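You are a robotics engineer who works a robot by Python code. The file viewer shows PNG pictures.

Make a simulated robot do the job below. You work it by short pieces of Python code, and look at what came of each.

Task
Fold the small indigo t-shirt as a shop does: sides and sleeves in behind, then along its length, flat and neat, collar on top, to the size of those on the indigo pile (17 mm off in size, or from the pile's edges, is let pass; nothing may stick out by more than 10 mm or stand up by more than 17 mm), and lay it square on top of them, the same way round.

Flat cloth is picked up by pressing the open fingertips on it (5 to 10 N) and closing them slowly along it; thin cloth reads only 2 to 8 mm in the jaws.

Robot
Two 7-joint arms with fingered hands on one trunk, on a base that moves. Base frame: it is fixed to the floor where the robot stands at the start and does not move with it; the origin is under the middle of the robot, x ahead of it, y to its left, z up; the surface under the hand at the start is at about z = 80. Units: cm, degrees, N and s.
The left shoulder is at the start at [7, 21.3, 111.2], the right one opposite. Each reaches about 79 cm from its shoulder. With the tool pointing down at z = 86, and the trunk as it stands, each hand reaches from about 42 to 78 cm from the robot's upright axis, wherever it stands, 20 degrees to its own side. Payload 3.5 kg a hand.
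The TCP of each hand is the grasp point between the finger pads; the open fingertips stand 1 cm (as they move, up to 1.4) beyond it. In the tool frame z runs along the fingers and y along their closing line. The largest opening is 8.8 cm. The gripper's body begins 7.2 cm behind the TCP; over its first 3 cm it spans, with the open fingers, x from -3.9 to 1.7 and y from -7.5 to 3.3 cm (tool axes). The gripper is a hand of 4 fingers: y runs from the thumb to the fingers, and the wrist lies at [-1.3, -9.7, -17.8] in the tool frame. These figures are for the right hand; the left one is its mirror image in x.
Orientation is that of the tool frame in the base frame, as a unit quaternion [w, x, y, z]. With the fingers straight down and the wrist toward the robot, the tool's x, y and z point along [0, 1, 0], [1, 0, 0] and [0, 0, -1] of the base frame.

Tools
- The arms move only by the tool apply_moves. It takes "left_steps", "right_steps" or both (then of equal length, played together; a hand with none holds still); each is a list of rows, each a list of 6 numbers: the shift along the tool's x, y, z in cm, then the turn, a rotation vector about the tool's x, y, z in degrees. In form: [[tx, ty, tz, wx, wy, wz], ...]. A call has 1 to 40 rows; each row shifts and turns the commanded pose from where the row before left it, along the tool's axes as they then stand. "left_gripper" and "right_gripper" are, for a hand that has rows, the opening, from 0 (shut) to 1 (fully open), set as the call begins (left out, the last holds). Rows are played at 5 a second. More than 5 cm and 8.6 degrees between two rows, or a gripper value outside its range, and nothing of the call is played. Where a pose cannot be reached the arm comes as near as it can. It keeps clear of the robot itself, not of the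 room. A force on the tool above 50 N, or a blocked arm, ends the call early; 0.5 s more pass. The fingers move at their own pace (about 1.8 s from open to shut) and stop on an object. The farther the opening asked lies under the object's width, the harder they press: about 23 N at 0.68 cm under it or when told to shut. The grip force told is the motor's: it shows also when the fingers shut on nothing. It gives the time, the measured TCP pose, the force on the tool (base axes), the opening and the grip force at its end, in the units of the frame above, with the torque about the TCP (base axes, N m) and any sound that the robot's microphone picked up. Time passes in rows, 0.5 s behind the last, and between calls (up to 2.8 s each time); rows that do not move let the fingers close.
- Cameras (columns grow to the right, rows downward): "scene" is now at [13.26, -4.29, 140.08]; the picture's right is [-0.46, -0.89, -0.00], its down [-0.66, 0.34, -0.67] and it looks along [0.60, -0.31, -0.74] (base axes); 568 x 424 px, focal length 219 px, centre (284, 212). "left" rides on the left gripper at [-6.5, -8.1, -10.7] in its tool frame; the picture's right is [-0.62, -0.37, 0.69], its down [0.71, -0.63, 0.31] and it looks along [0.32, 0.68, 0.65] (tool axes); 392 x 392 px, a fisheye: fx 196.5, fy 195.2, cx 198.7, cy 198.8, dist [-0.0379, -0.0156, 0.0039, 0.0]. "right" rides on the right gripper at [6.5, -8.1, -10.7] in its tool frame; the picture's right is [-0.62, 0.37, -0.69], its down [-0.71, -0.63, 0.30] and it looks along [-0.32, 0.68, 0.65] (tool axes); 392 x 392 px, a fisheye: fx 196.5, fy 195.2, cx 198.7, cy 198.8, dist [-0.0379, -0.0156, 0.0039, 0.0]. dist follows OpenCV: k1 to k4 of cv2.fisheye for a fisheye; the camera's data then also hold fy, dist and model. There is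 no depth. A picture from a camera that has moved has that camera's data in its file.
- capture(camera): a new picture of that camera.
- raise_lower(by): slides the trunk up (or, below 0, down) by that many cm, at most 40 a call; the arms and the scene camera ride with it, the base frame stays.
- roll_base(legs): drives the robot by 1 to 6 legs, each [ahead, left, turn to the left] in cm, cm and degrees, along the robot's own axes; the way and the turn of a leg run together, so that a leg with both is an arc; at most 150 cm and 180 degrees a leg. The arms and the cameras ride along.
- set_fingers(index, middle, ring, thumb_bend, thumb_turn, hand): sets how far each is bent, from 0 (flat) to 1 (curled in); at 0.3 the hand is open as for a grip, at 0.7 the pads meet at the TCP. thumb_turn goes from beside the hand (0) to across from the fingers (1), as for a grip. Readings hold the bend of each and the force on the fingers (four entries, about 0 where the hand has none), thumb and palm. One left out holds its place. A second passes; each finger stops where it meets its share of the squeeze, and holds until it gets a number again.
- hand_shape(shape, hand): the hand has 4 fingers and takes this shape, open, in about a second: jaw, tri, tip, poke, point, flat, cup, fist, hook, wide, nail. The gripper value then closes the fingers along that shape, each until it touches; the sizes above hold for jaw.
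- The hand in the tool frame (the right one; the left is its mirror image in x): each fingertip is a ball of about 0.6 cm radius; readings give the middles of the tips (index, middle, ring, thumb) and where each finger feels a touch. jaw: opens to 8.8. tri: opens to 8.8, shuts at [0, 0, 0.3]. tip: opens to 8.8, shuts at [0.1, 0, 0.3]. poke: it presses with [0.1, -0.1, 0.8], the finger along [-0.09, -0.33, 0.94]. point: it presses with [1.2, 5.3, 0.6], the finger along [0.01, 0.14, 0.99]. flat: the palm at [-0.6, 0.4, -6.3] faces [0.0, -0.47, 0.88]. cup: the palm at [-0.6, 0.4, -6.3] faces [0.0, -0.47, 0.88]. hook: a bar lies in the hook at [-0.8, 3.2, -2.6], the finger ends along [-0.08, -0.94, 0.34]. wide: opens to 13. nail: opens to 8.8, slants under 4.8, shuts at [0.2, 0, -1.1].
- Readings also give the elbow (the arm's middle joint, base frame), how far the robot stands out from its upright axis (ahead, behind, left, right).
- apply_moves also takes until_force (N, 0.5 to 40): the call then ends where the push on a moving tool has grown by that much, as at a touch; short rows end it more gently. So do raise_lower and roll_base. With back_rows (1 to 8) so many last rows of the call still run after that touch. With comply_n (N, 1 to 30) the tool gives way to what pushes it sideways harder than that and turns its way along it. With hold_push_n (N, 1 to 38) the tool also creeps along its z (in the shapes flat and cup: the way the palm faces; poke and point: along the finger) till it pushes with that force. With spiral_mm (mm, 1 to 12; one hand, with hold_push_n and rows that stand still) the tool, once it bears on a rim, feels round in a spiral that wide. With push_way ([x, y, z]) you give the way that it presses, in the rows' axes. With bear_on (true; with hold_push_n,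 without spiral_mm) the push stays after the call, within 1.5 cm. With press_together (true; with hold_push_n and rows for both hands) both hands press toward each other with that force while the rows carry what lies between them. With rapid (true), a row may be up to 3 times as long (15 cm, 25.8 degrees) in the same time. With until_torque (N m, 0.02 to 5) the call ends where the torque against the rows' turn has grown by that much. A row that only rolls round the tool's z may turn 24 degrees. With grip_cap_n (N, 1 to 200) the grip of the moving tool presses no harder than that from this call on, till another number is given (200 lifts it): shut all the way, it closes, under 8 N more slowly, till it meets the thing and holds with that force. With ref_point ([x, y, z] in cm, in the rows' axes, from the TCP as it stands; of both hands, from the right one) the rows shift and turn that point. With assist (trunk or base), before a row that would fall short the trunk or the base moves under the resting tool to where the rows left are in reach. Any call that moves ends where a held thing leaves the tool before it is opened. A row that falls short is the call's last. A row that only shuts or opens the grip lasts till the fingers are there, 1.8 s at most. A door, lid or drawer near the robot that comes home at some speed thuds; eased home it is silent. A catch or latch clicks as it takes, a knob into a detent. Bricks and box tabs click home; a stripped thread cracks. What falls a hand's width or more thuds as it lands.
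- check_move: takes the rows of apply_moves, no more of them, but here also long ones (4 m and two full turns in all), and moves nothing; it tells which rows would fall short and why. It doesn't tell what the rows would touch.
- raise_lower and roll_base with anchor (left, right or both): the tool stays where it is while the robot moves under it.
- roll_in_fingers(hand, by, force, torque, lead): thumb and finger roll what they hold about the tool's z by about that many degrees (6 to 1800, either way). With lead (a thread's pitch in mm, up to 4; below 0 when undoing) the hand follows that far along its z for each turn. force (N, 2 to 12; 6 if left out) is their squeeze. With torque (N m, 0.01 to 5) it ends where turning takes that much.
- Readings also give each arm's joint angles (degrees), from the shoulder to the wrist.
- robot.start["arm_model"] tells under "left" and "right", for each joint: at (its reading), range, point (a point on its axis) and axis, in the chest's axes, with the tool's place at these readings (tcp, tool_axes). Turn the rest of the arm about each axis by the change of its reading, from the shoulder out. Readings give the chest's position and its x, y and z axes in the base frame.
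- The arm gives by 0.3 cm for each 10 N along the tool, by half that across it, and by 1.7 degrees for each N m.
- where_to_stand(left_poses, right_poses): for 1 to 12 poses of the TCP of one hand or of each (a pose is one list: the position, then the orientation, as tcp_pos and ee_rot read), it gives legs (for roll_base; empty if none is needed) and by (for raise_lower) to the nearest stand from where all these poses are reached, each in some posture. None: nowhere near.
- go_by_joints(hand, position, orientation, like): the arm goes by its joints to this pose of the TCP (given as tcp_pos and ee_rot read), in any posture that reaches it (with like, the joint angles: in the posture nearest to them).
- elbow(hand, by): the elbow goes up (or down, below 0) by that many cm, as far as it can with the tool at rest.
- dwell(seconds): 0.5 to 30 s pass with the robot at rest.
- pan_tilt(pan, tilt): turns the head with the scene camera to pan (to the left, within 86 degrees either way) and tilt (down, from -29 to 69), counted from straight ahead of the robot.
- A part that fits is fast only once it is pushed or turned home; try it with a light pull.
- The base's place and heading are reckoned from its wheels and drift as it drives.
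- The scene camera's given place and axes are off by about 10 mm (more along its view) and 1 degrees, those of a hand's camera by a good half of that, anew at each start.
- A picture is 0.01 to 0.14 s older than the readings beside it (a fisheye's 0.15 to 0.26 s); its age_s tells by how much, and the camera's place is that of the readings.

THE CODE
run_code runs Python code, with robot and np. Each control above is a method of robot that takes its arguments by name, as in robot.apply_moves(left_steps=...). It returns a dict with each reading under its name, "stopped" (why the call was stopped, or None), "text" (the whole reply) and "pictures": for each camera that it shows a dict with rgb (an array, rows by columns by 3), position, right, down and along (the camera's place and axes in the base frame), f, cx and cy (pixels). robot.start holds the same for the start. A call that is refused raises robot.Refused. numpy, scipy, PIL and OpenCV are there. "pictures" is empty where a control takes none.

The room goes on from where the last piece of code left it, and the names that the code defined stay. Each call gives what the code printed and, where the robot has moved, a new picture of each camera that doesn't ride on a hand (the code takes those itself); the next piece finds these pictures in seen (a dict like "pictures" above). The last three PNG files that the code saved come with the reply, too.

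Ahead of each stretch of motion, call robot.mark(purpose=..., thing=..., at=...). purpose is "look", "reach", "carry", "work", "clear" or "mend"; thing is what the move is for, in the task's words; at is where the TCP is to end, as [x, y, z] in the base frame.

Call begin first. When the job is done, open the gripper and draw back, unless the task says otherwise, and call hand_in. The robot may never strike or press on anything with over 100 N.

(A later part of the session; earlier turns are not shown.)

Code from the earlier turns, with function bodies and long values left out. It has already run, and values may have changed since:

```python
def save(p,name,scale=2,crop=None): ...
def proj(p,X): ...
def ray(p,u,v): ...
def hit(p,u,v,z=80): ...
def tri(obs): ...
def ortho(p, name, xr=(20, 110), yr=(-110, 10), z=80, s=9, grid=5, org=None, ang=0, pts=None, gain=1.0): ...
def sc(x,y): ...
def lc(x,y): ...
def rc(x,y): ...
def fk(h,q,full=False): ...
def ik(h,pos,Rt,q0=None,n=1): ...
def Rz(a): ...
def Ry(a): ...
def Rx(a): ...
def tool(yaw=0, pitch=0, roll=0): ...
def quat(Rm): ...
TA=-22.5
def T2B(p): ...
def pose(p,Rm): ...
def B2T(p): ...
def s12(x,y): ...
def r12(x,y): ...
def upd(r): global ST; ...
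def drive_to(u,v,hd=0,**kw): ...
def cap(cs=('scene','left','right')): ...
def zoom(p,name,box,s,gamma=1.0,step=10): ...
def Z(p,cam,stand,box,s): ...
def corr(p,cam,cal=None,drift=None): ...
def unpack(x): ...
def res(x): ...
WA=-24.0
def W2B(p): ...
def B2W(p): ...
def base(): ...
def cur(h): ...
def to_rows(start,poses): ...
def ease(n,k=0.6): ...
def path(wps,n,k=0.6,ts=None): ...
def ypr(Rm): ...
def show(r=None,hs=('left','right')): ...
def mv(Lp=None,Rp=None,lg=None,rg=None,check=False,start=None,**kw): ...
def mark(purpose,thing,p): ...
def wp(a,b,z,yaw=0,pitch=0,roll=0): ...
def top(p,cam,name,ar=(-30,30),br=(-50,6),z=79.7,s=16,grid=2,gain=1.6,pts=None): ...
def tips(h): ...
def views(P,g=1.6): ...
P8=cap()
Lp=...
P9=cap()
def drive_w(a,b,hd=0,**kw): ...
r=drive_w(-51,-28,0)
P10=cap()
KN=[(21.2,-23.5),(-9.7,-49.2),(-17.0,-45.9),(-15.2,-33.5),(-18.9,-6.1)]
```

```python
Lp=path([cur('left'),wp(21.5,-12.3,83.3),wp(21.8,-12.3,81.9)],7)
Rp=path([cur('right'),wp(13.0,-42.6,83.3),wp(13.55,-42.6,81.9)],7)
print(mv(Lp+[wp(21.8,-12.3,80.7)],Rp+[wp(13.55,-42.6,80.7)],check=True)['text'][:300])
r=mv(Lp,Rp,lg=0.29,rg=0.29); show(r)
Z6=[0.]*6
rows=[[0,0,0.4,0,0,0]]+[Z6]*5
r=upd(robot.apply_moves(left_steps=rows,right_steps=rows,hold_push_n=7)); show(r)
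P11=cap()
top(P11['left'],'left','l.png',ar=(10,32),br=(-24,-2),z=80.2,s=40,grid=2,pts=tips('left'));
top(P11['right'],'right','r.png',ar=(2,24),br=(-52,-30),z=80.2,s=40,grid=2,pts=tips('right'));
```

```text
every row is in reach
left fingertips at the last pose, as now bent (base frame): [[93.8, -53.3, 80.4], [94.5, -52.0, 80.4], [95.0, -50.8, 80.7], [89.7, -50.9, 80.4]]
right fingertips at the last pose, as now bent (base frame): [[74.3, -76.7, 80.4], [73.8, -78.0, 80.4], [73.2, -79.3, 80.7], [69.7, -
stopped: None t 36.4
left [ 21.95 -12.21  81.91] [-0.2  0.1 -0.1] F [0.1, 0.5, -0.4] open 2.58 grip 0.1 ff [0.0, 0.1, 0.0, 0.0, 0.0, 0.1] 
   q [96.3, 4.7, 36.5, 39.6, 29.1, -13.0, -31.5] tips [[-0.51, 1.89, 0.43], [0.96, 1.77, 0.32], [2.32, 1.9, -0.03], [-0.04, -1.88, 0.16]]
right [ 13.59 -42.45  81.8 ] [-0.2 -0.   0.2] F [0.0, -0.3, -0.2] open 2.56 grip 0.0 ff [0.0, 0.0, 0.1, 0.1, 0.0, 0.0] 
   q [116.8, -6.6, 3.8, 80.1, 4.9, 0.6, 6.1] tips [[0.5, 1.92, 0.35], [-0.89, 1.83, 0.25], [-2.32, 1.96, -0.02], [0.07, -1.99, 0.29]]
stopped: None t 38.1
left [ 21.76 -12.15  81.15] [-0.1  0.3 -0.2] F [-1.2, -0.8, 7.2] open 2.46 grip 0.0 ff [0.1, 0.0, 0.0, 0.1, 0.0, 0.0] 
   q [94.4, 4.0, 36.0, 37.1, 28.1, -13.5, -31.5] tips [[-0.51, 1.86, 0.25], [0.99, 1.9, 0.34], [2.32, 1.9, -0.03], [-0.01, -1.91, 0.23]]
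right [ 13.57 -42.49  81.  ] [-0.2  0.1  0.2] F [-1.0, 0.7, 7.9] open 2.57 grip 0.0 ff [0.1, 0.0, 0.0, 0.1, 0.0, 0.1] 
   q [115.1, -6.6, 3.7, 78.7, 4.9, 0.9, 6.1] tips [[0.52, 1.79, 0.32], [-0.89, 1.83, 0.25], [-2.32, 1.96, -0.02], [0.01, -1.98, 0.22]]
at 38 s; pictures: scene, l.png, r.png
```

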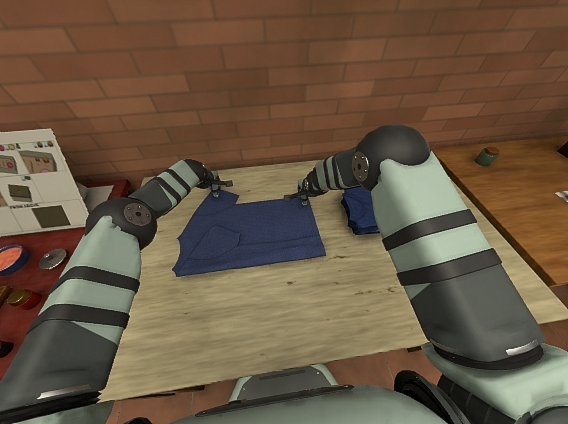

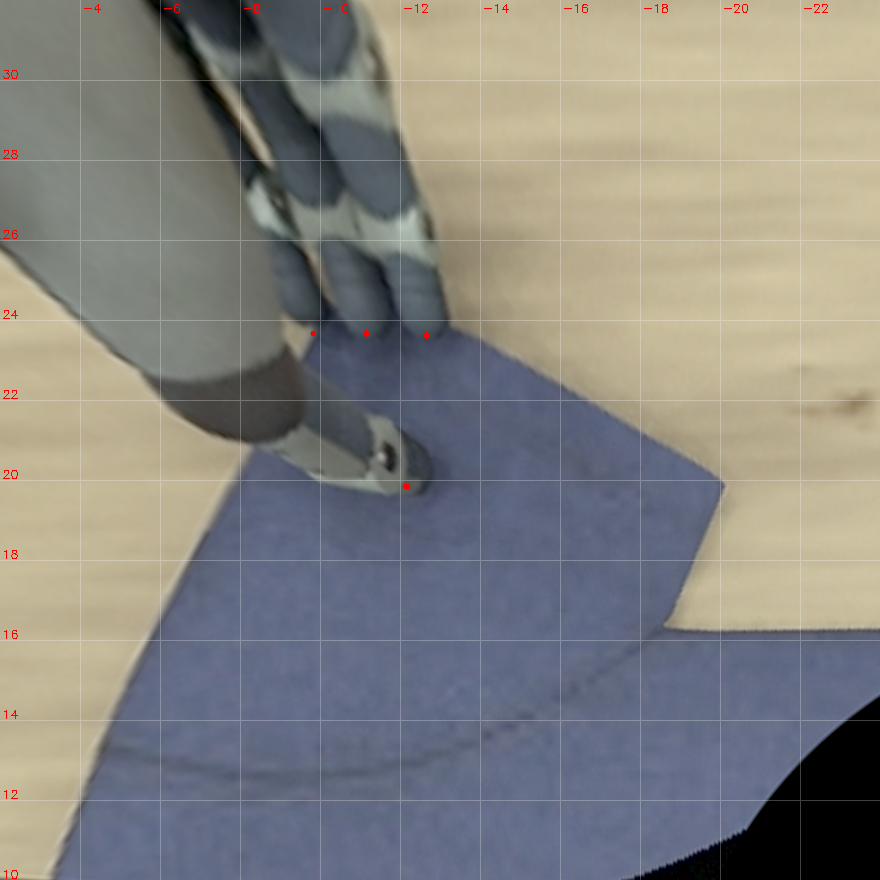

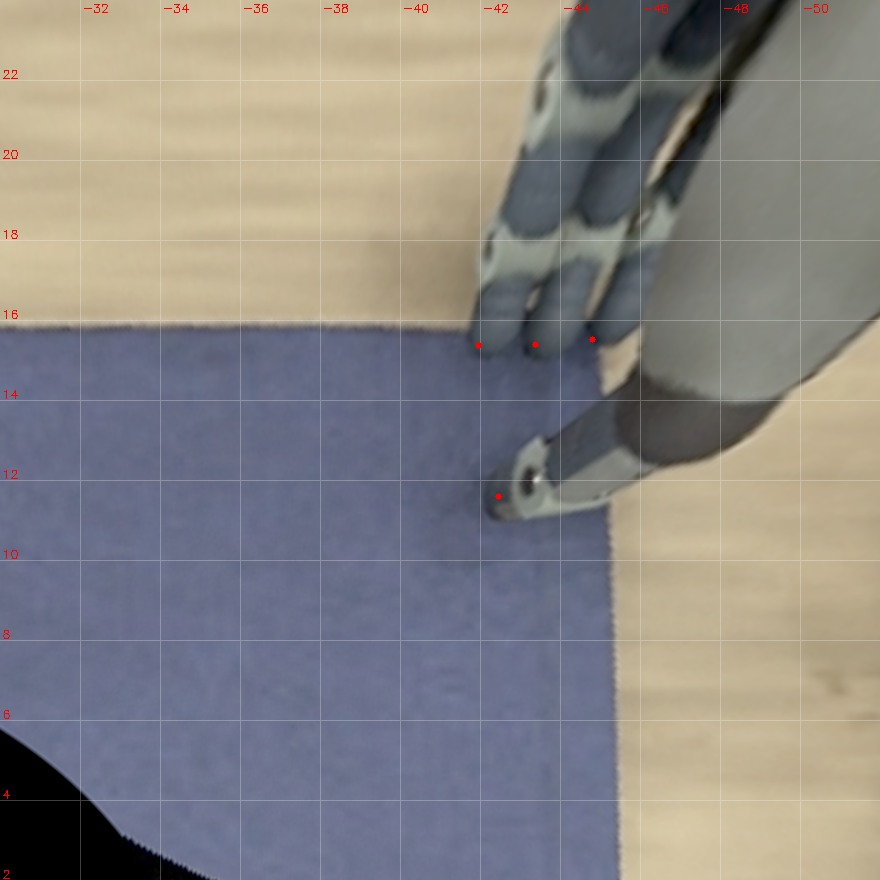

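```python
mark('work','far side of the t-shirt',[-1.2,-12.2,83.4])
rows=[[0,-0.24,0,0,0,0]]*4+[Z6]*2
r=upd(robot.apply_moves(left_steps=rows,right_steps=rows,left_gripper=0,right_gripper=0,hold_push_n=7,grip_cap_n=7)); show(r)
P12=cap()
Lp=path([cur('left'),wp(19.6,-12.2,85.2,0,3)],5); Rp=path([cur('right'),wp(12.0,-42.5,83.4,0,4)],5)
r=mv(Lp,Rp,lg=0,rg=0,grip_cap_n=200); show(r)
P13=cap()
zoom(P13['left'],'l.png',(120,110,320,310),5,1.6);zoom(P13['right'],'r.png',(90,110,290,310),5,1.6);zoom(P13['scene'],'s.png',(160,160,340,290),6,1.6)
```

```text
stopped: None t 39.8
left [ 20.98 -12.18  81.19] [-0.2  0.5 -0.1] F [0.8, -1.0, 7.1] open 0.0 grip 7.0 ff [0.1, 0.0, 0.0, 0.0, 0.0, 0.0] 
   q [97.2, 6.4, 37.0, 44.7, 28.5, -9.3, -30.6] tips [[-0.7, 0.39, 0.45], [0.94, 0.34, 0.39], [2.35, -0.08, 0.11], [0.01, -0.48, 0.46]]
right [ 12.68 -42.35  81.05] [-0.2  0.3  0.2] F [-0.7, 0.9, 9.1] open 0.0 grip 6.9 ff [0.0, 0.0, 0.0, 0.0, 0.0, 0.1] 
   q [116.6, -6.7, 3.9, 82.0, 5.0, 2.8, 6.4] tips [[0.56, 0.25, 0.46], [-0.99, 0.22, 0.42], [-2.33, -0.07, 0.09], [-0.01, -0.89, 0.46]]
stopped: None t 41.8
left [ 19.35 -12.13  84.69] [ 0.2  2.6 -0.2] F [-0.1, 0.6, -1.2] open 0.0 grip 23.0 ff [0.0, 0.1, 0.1, 0.1, 0.0, 0.0] 
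   q [106.0, 11.6, 38.4, 60.7, 30.3, -1.8, -28.0] tips [[-0.58, 0.07, 0.19], [1.02, 0.31, 0.37], [2.34, 0.17, 0.0], [0.09, 0.38, 0.05]]
right [ 11.86 -42.72  83.06] [ 0.2  3.8 -0.3] F [0.2, 0.5, -0.5] open 0.0 grip 22.6 ff [0.0, 0.0, 0.0, 0.0, 0.0, 0.0] 
   q [121.3, -7.1, 4.2, 89.3, 5.5, 9.0, 6.8] tips [[0.57, 0.21, 0.31], [-0.83, 0.09, 0.37], [-2.24, -0.1, 0.0], [0.01, -0.63, 0.41]]
at 42 s; pictures: scene, l.png, r.png, s.png
```

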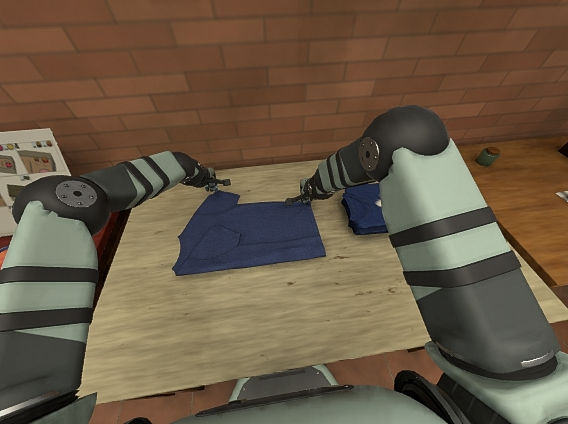

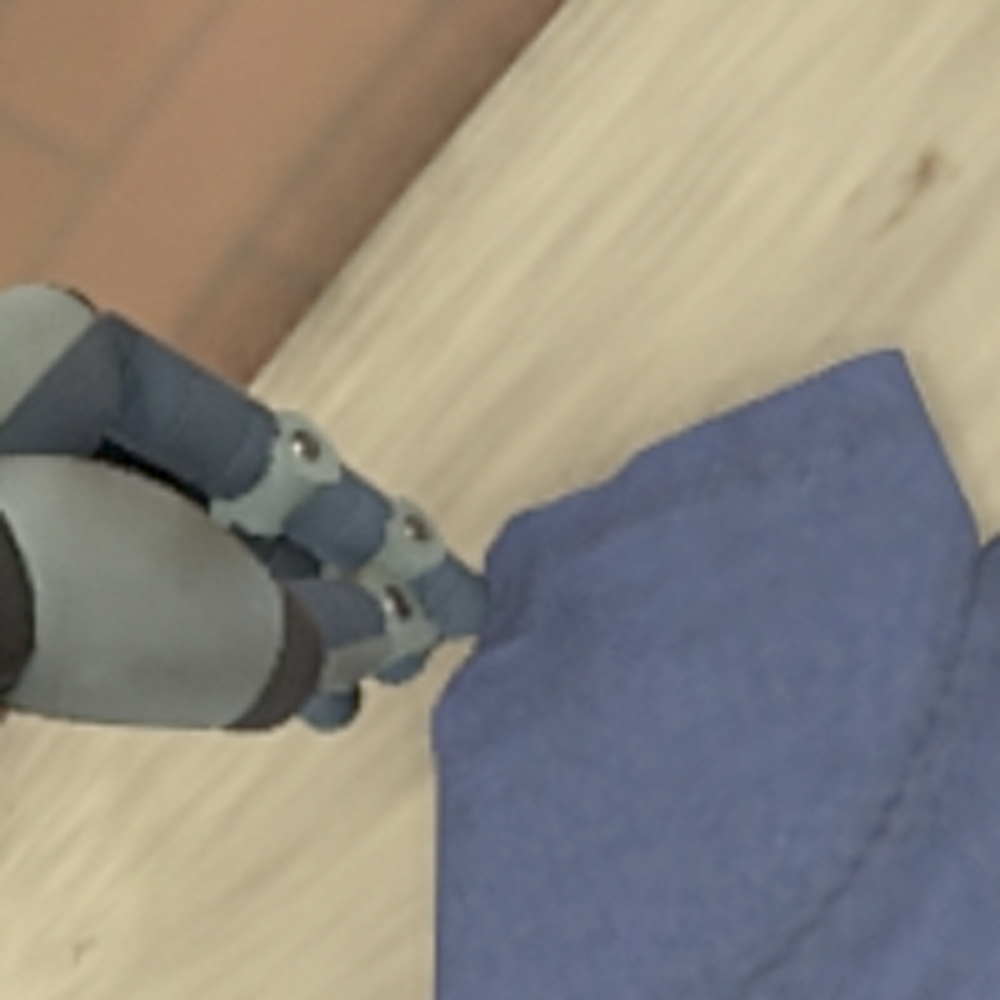

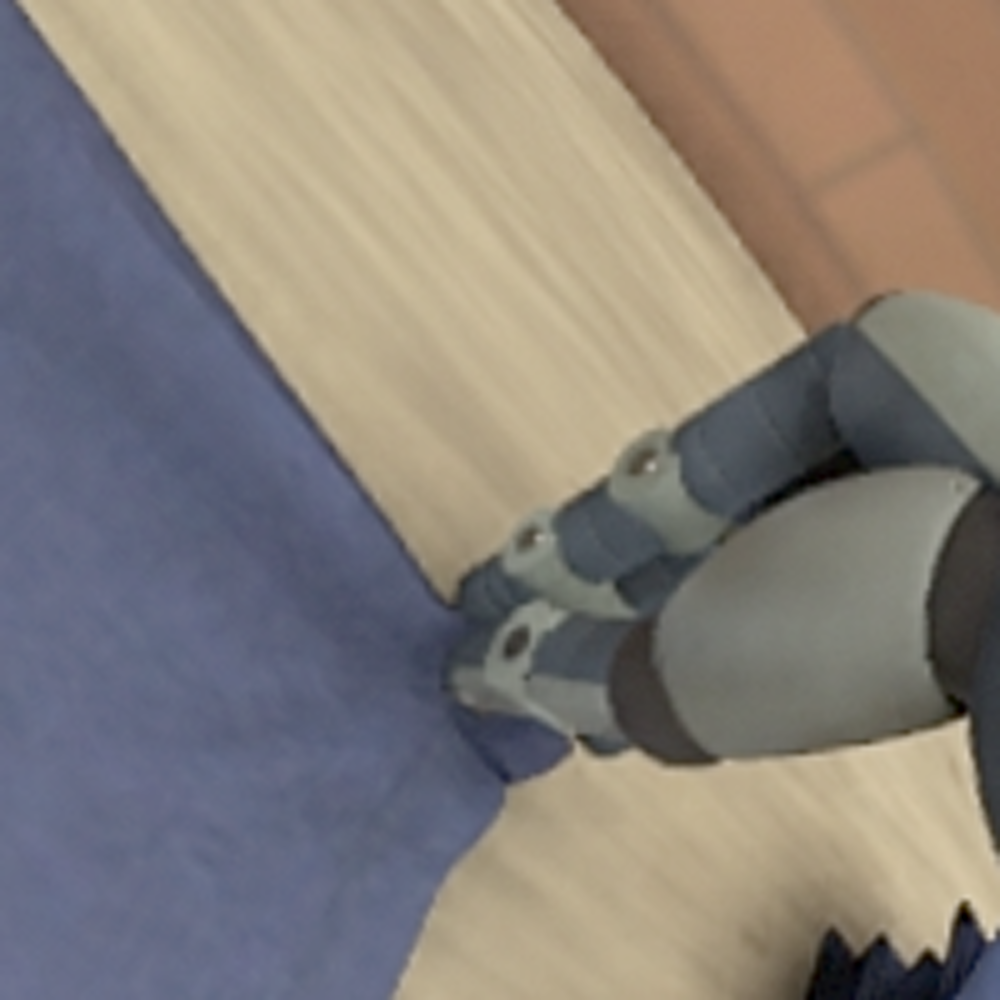

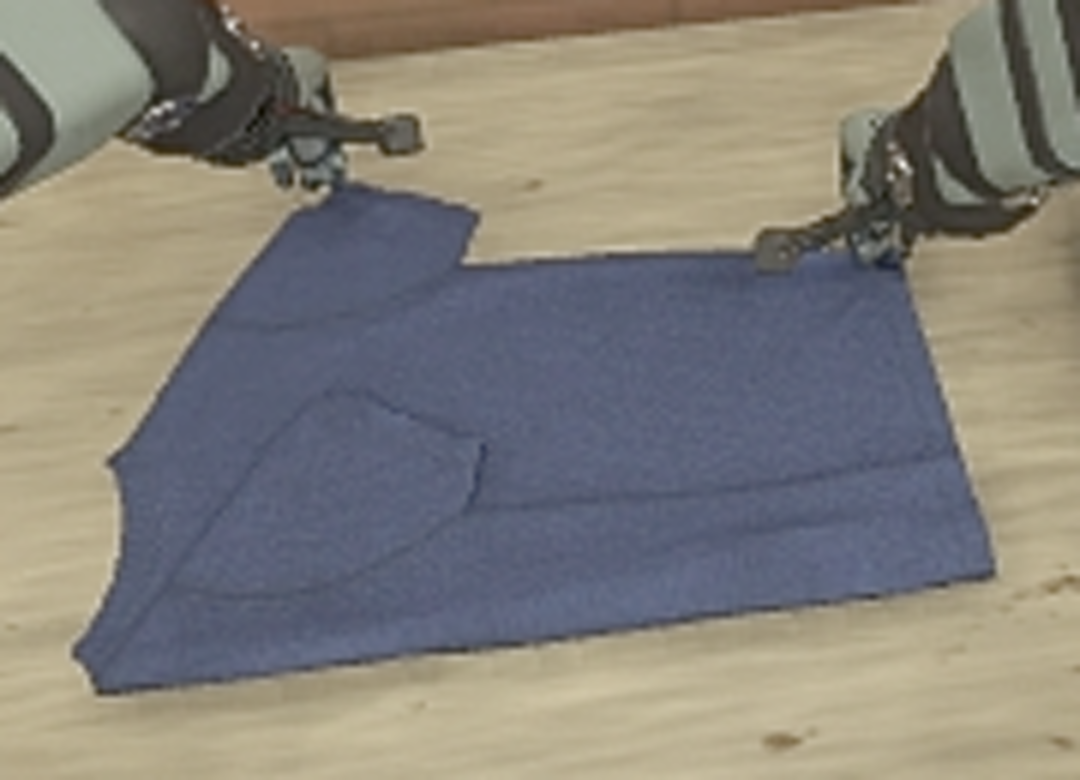

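```python
zoom(P12['left'],'l.png',(150,170,280,300),7,1.8)
top(P13['left'],'left','r.png',ar=(10,32),br=(-24,-2),z=80.4,s=40,grid=2,gain=1.9);
top(P13['scene'],'scene','s.png',ar=(-22,30),br=(-52,6),z=80.3,s=18,pts=KN);
```

```text
at 42 s; pictures: l.png, r.png, s.png
```

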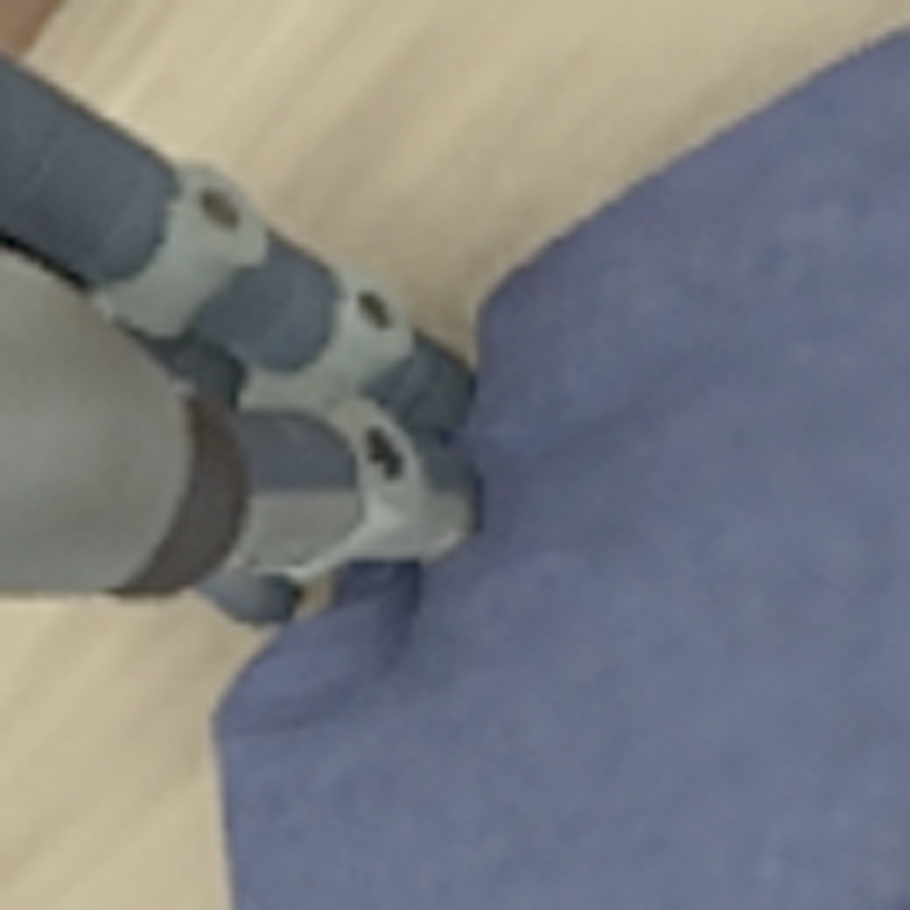

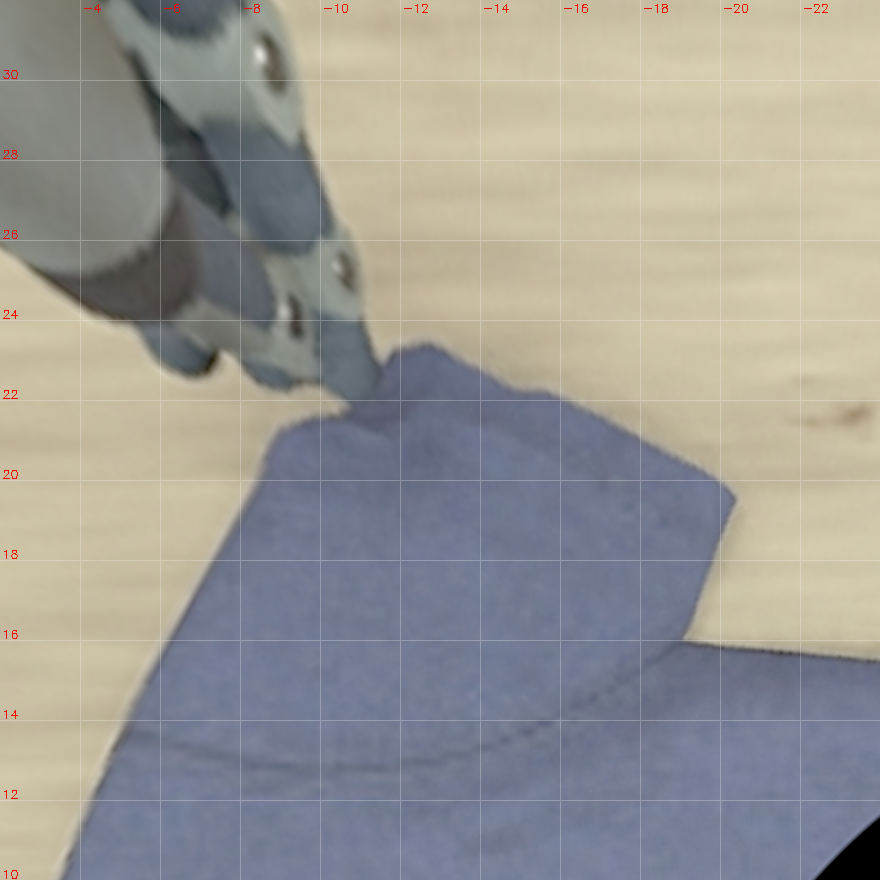

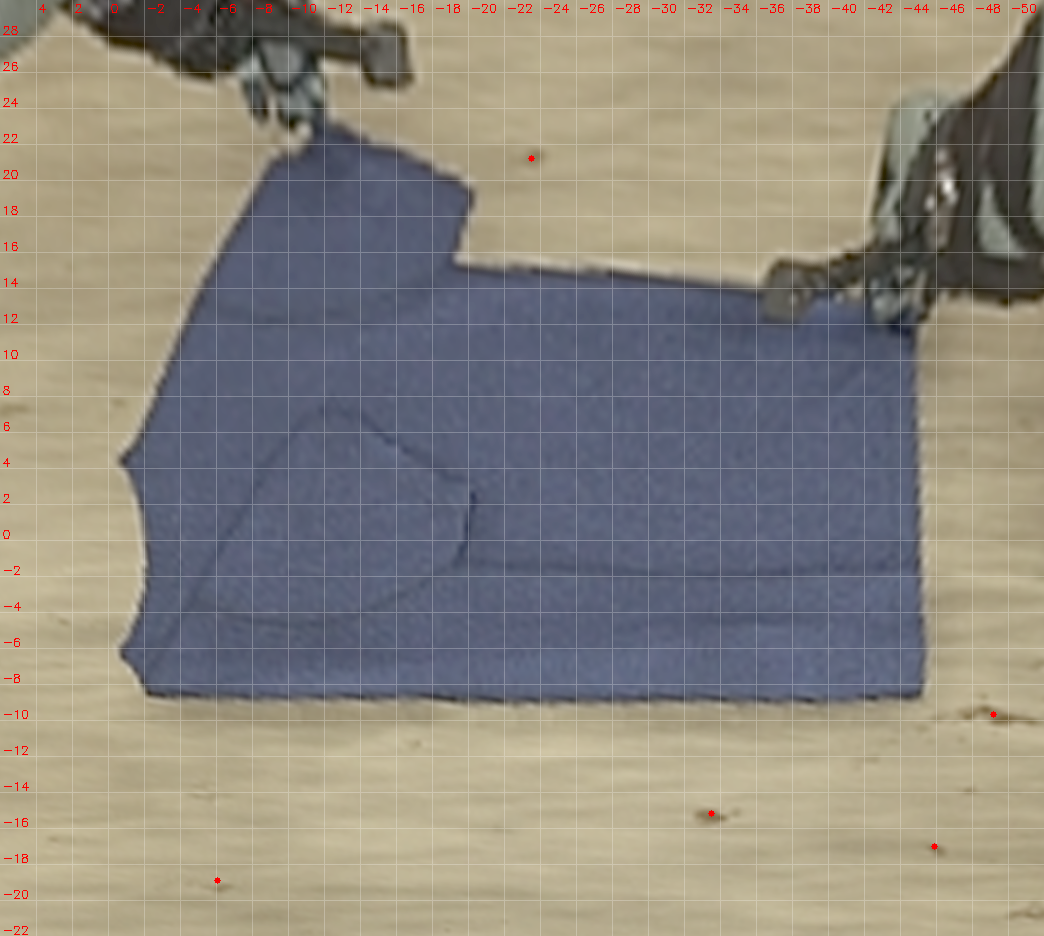

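```python
mark('mend','far sleeve of the t-shirt',[19.2,-13.6,81.2])
Lp=path([cur('left'),wp(19.2,-13.4,83.4),wp(19.2,-13.6,81.9)],6)
r=mv(Lp,lg=0.4); show(r,['left'])
r=upd(robot.apply_moves(left_steps=[[0,0,0.4,0,0,0]]+[Z6]*4,hold_push_n=7.5)); show(r,['left'])
P14=cap(['left'])
rows=[[0,-0.27,0,0,0,0]]*5+[Z6]*2
r=upd(robot.apply_moves(left_steps=rows,left_gripper=0,hold_push_n=7.5,grip_cap_n=7)); show(r)
P15=cap()
top(P14['left'],'left','r.png',ar=(10,32),br=(-24,-2),z=80.3,s=40,grid=2,gain=1.9);
zoom(P15['left'],'l.png',(140,150,300,310),6,1.8)
```

```text
stopped: None t 44.5
left [ 19.4  -13.67  82.16] [ 0.2 -0.   0.2] F [0.0, -0.6, -0.4] open 3.25 grip 0.0 ff [0.1, 0.0, 0.0, 0.0, 0.1, 0.1] 
   q [101.4, 7.4, 37.8, 53.9, 30.8, -5.1, -27.5] tips [[-0.59, 2.36, 0.46], [0.9, 2.27, 0.45], [2.29, 2.4, 0.04], [0.01, -2.39, 0.23]]
stopped: None t 45.8
left [ 19.48 -13.64  81.02] [0.2 0.4 0.2] F [0.7, -0.8, 7.2] open 3.65 grip 0.0 ff [0.0, 0.0, 0.0, 0.1, 0.0, 0.0] 
   q [99.8, 6.9, 37.4, 52.3, 29.9, -4.8, -27.6] tips [[-0.52, 2.39, 0.37], [0.96, 2.31, 0.29], [2.29, 2.4, 0.04], [0.08, -2.42, 0.19]]
stopped: None t 47.8
left [ 18.32 -13.67  81.14] [0.2 0.5 0.1] F [1.0, -0.4, 8.9] open 0.11 grip 0.0 ff [0.1, 0.0, 0.1, 0.1, 0.0, 0.1] 
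   q [102.0, 9.0, 37.8, 58.9, 30.1, -1.2, -26.2] tips [[-0.56, 0.6, 0.34], [0.92, 0.44, 0.28], [2.37, -0.14, -0.03], [0.02, -0.88, 0.34]]
right [ 11.89 -42.65  83.08] [-0.   3.9 -0.3] F [0.4, 0.4, -0.8] open 0.0 grip 22.8 ff [0.0, 0.0, 0.0, 0.0, 0.0, 0.0] 
   q [121.2, -7.1, 4.2, 89.1, 5.5, 8.9, 6.8] tips [[0.57, 0.21, 0.31], [-0.83, 0.09, 0.37], [-2.24, -0.1, 0.0], [0.01, -0.63, 0.41]]
at 48 s; pictures: scene, r.png, l.png
```

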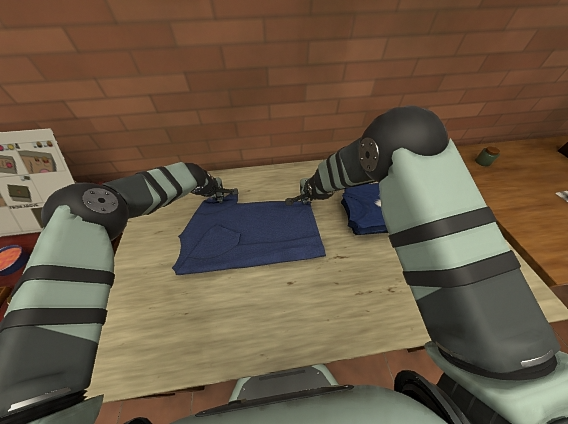

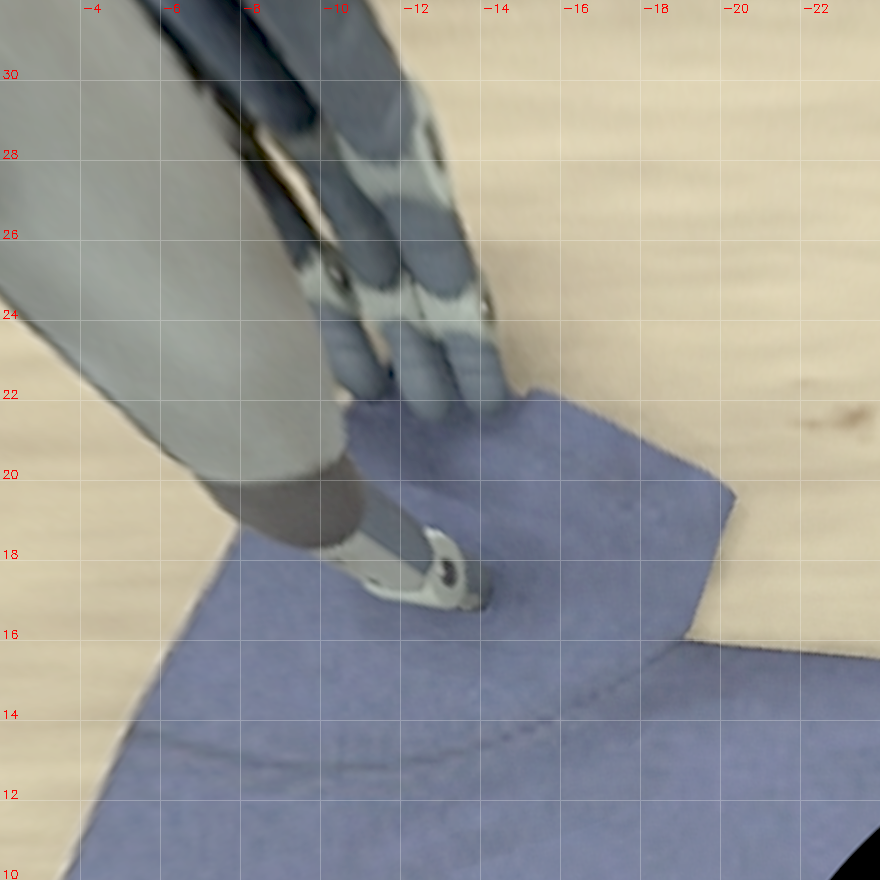

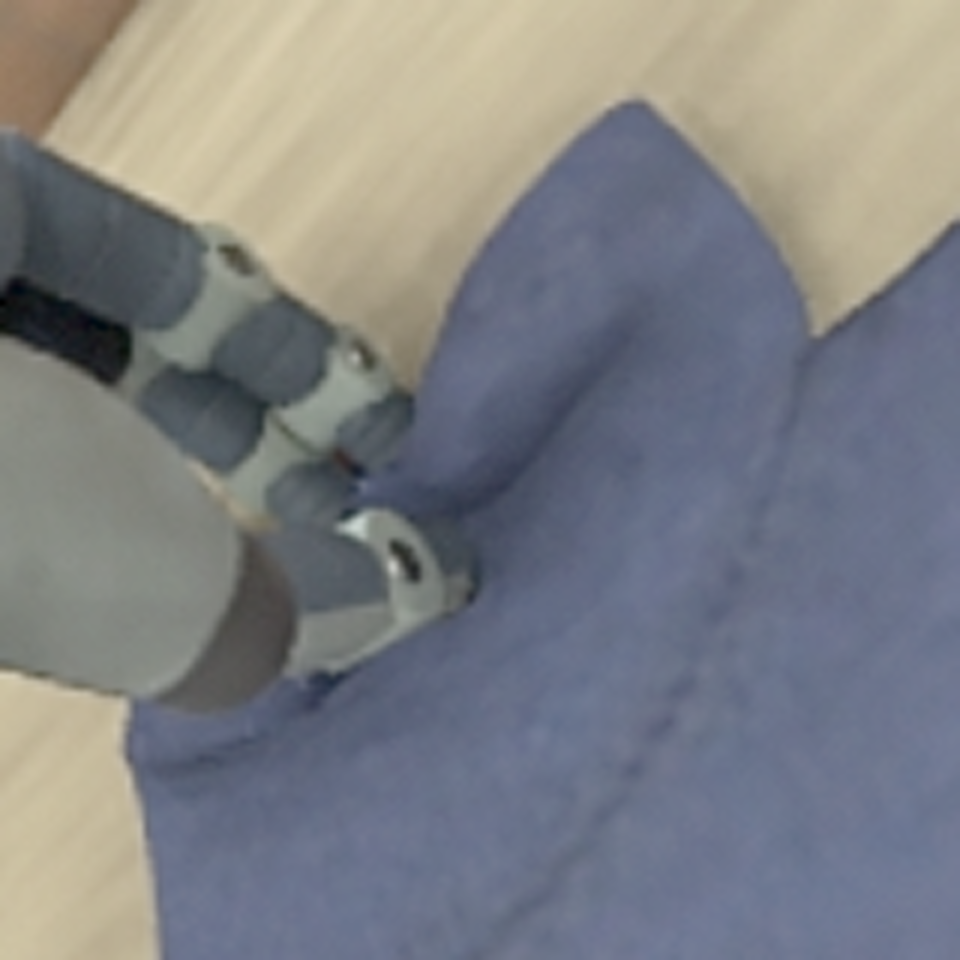

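```python
mark('work','far side of the t-shirt',[1.5,-13.6,83.4])
p,Rm=cur('left')
Lp=[(p,Rm)]+path([(p,Rm),wp(17.2,-13.6,85.0,0,4)],5)
r=mv(Lp,lg=0,grip_cap_n=12); show(r)
P16=cap()
zoom(P16['left'],'l.png',(120,110,320,310),5,1.6);zoom(P16['scene'],'s.png',(160,160,340,290),6,1.6)
```

```text
stopped: None t 49.9
left [ 16.83 -13.56  84.53] [-0.2  3.1  0.2] F [-0.5, 0.2, 0.4] open 0.02 grip 12.2 ff [0.0, 0.1, 0.0, 0.1, 0.0, 0.1] 
   q [109.2, 12.8, 38.4, 71.2, 31.4, 4.8, -24.1] tips [[-0.84, 0.04, 0.35], [1.04, 0.07, 0.46], [2.27, -0.14, 0.0], [0.19, -0.81, 0.37]]
right [ 11.94 -42.64  83.05] [ 0.1  3.8 -0.3] F [-0.7, 0.3, 0.7] open 0.0 grip 23.1 ff [0.0, 0.0, 0.0, 0.1, 0.0, 0.1] 
   q [121.3, -7.1, 4.2, 89.2, 5.5, 8.9, 6.8] tips [[0.57, 0.21, 0.31], [-0.83, 0.09, 0.37], [-2.24, -0.1, 0.0], [0.01, -0.63, 0.41]]
at 50 s; pictures: scene, l.png, s.png
```

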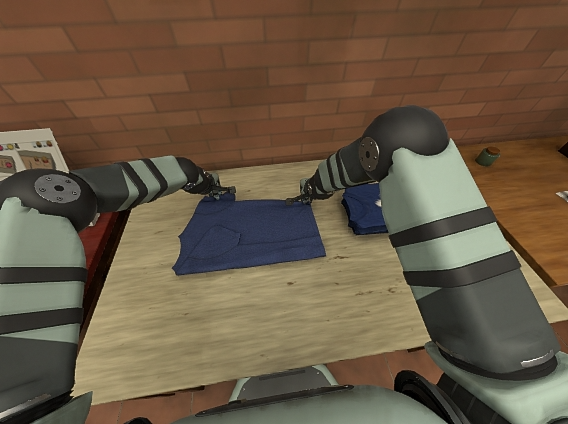

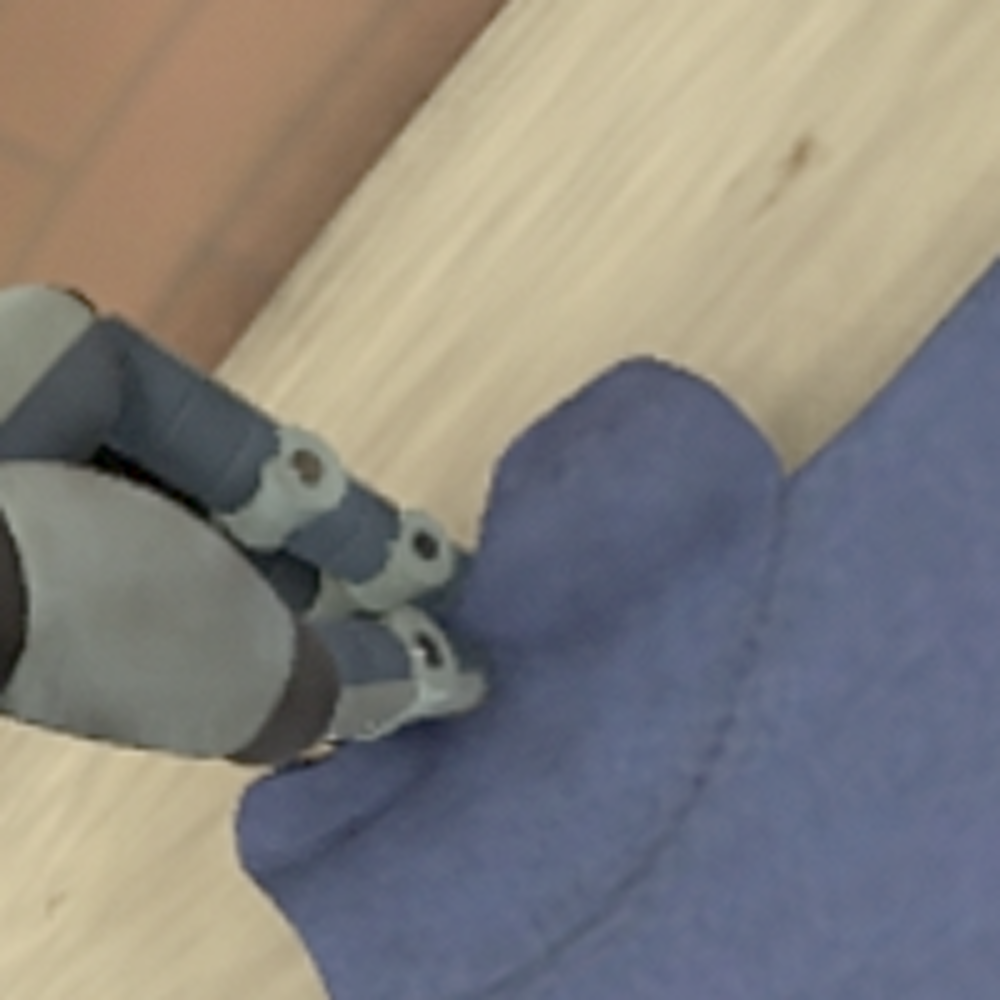

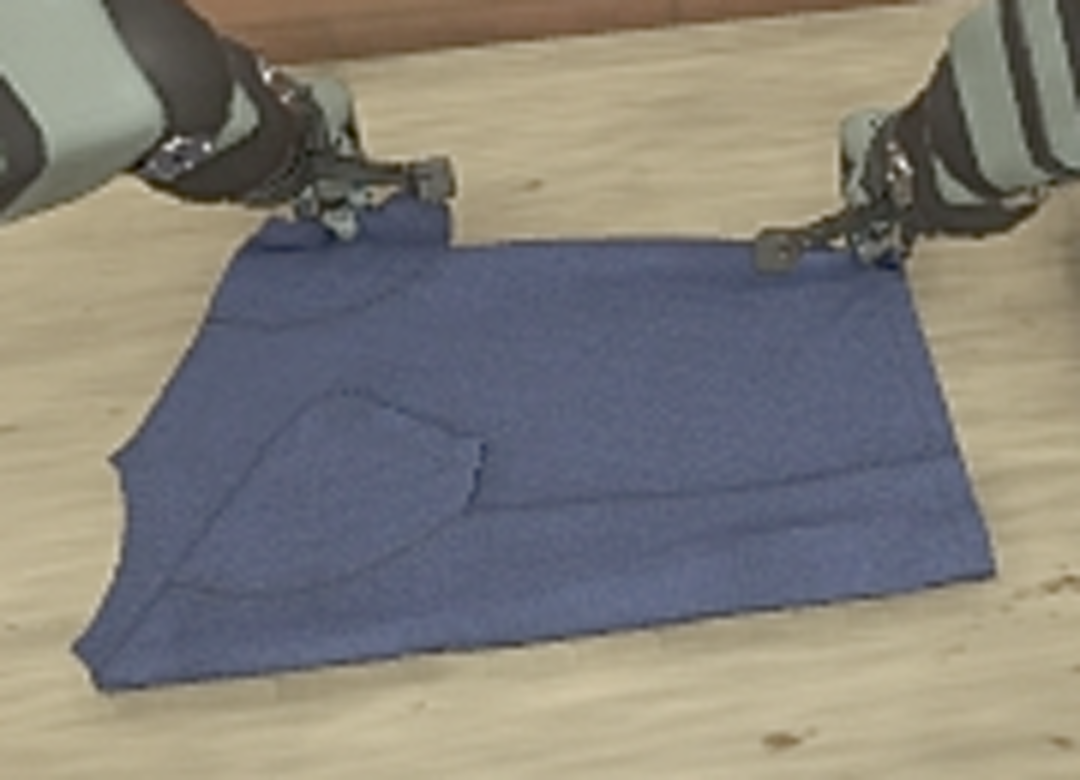

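```python
Lp=path([cur('left'),wp(13.5,-13.5,87.2,0,8),wp(8.8,-13.5,88.2,0,14),wp(4.2,-13.5,86.2,0,20)],11)
Rp=path([cur('right'),wp(10.5,-42.7,83.9,0,10),wp(8.6,-42.7,84.1,0,16),wp(6.8,-42.7,83.7,0,22)],11)
r=mv(Lp,Rp); show(r)
P17=cap()
def tops(P,z=80.4,ar=(-16,20),br=(-52,6),s=20,g=1.8,pts=None):
    for c,n in [('scene','s.png'),('left','l.png'),('right','r.png')]: top(P[c],c,n,ar=ar,br=br,z=z,s=s,gain=g,pts=pts)
tops(P17)
```

```text
stopped: None t 52.7
left [  4.31 -13.51  86.19] [-0.2 19.9 -0.2] F [0.3, -1.0, -0.7] open 0.02 grip 11.5 ff [0.1, 0.0, 0.0, 0.0, 0.0, 0.0] 
   q [119.4, 23.2, 36.4, 118.2, 35.7, 49.9, -8.0] tips [[-0.83, -0.1, 0.34], [1.04, 0.07, 0.46], [2.27, -0.14, 0.0], [0.19, -0.81, 0.37]]
right [  6.7  -42.58  83.65] [-0.1 22.2  0.1] F [-0.5, -0.1, 0.2] open 0.0 grip 23.3 ff [0.0, 0.0, 0.0, 0.0, 0.0, 0.1] 
   q [123.6, -9.6, 7.0, 111.8, 14.9, 46.6, 16.6] tips [[0.57, 0.21, 0.31], [-0.83, 0.09, 0.37], [-2.24, -0.1, 0.0], [0.01, -0.63, 0.41]]
at 53 s; pictures: scene, s.png, l.png, r.png
```

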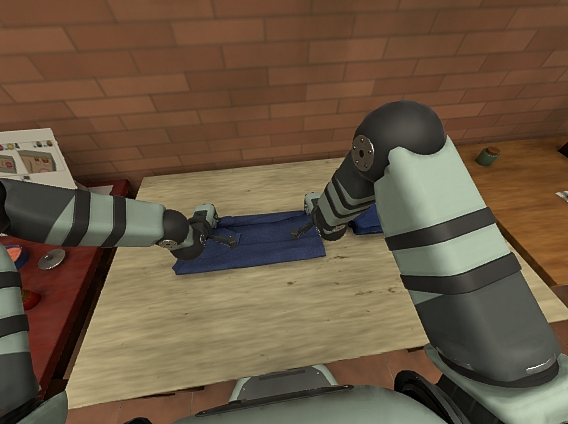

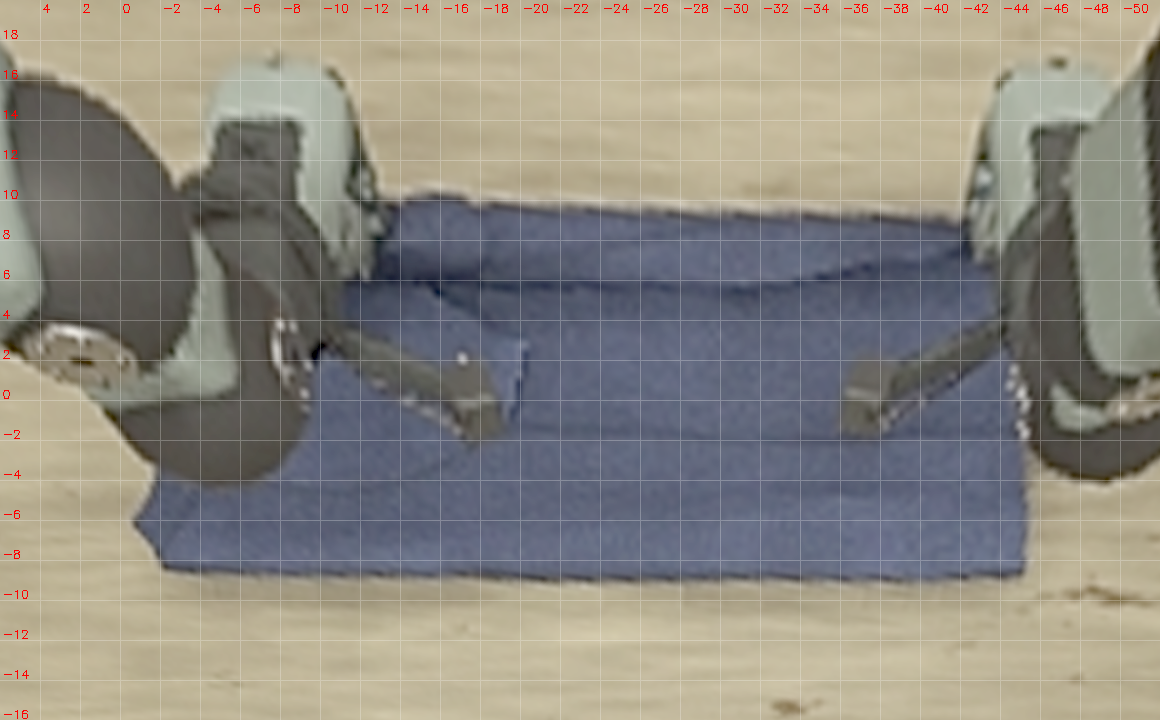

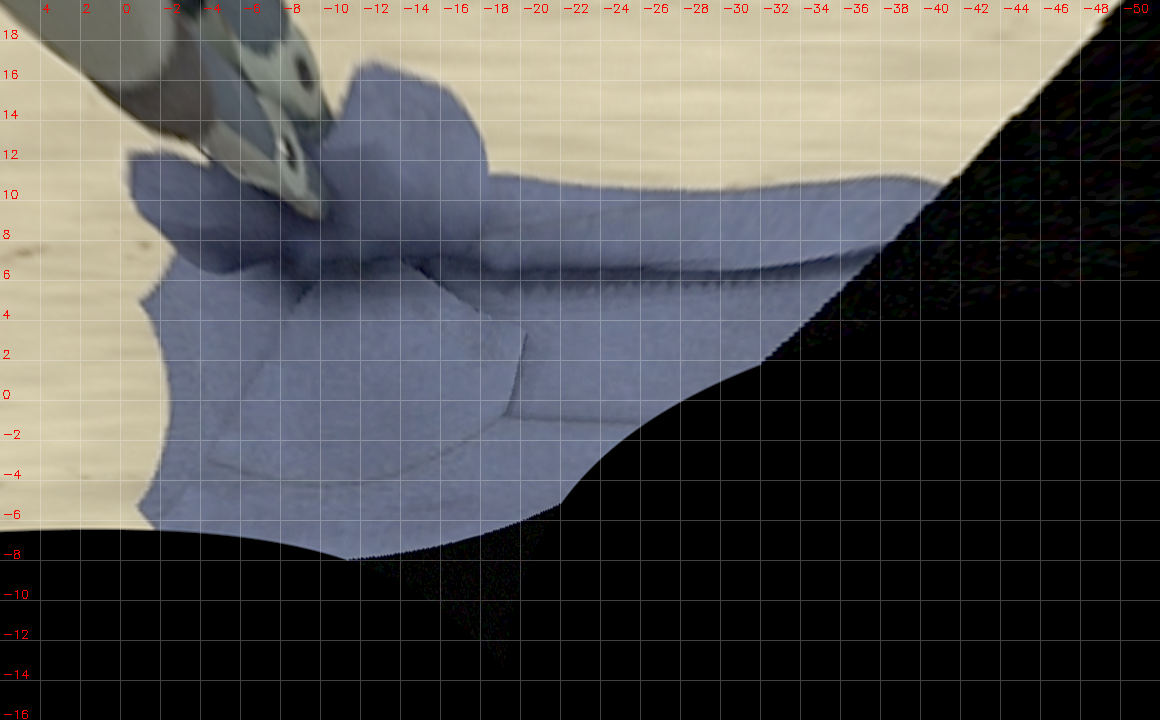

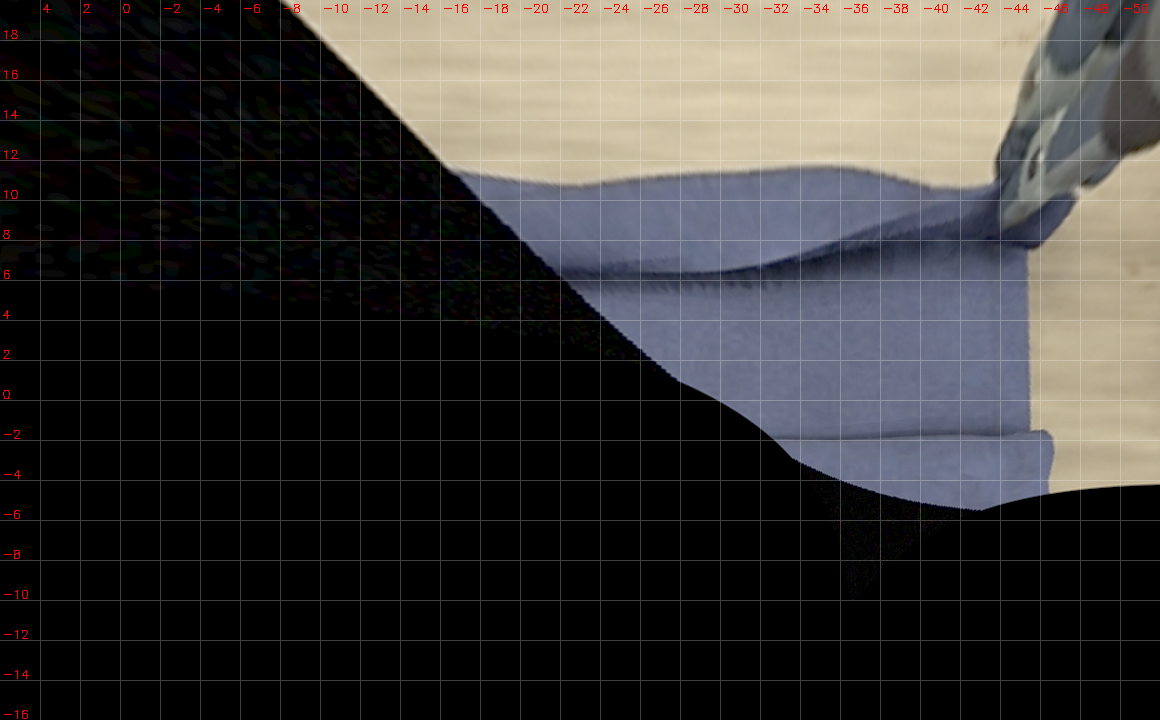

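```python
zoom(P17['scene'],'s.png',(165,190,335,285),7,1.9)
zoom(P17['left'],'l.png',(130,40,392,330),3.6,1.9);zoom(P17['right'],'r.png',(0,40,262,330),3.6,1.9)
for c in P17: print(c,B2W(corr(P17[c],c)['position']).round(1))
```

```text
scene [-36.6 -29.2 139.4]
left [ -6.9 -20.   93.3]
right [ -5.1 -36.2  90.7]
at 53 s; pictures: s.png, l.png, r.png
```

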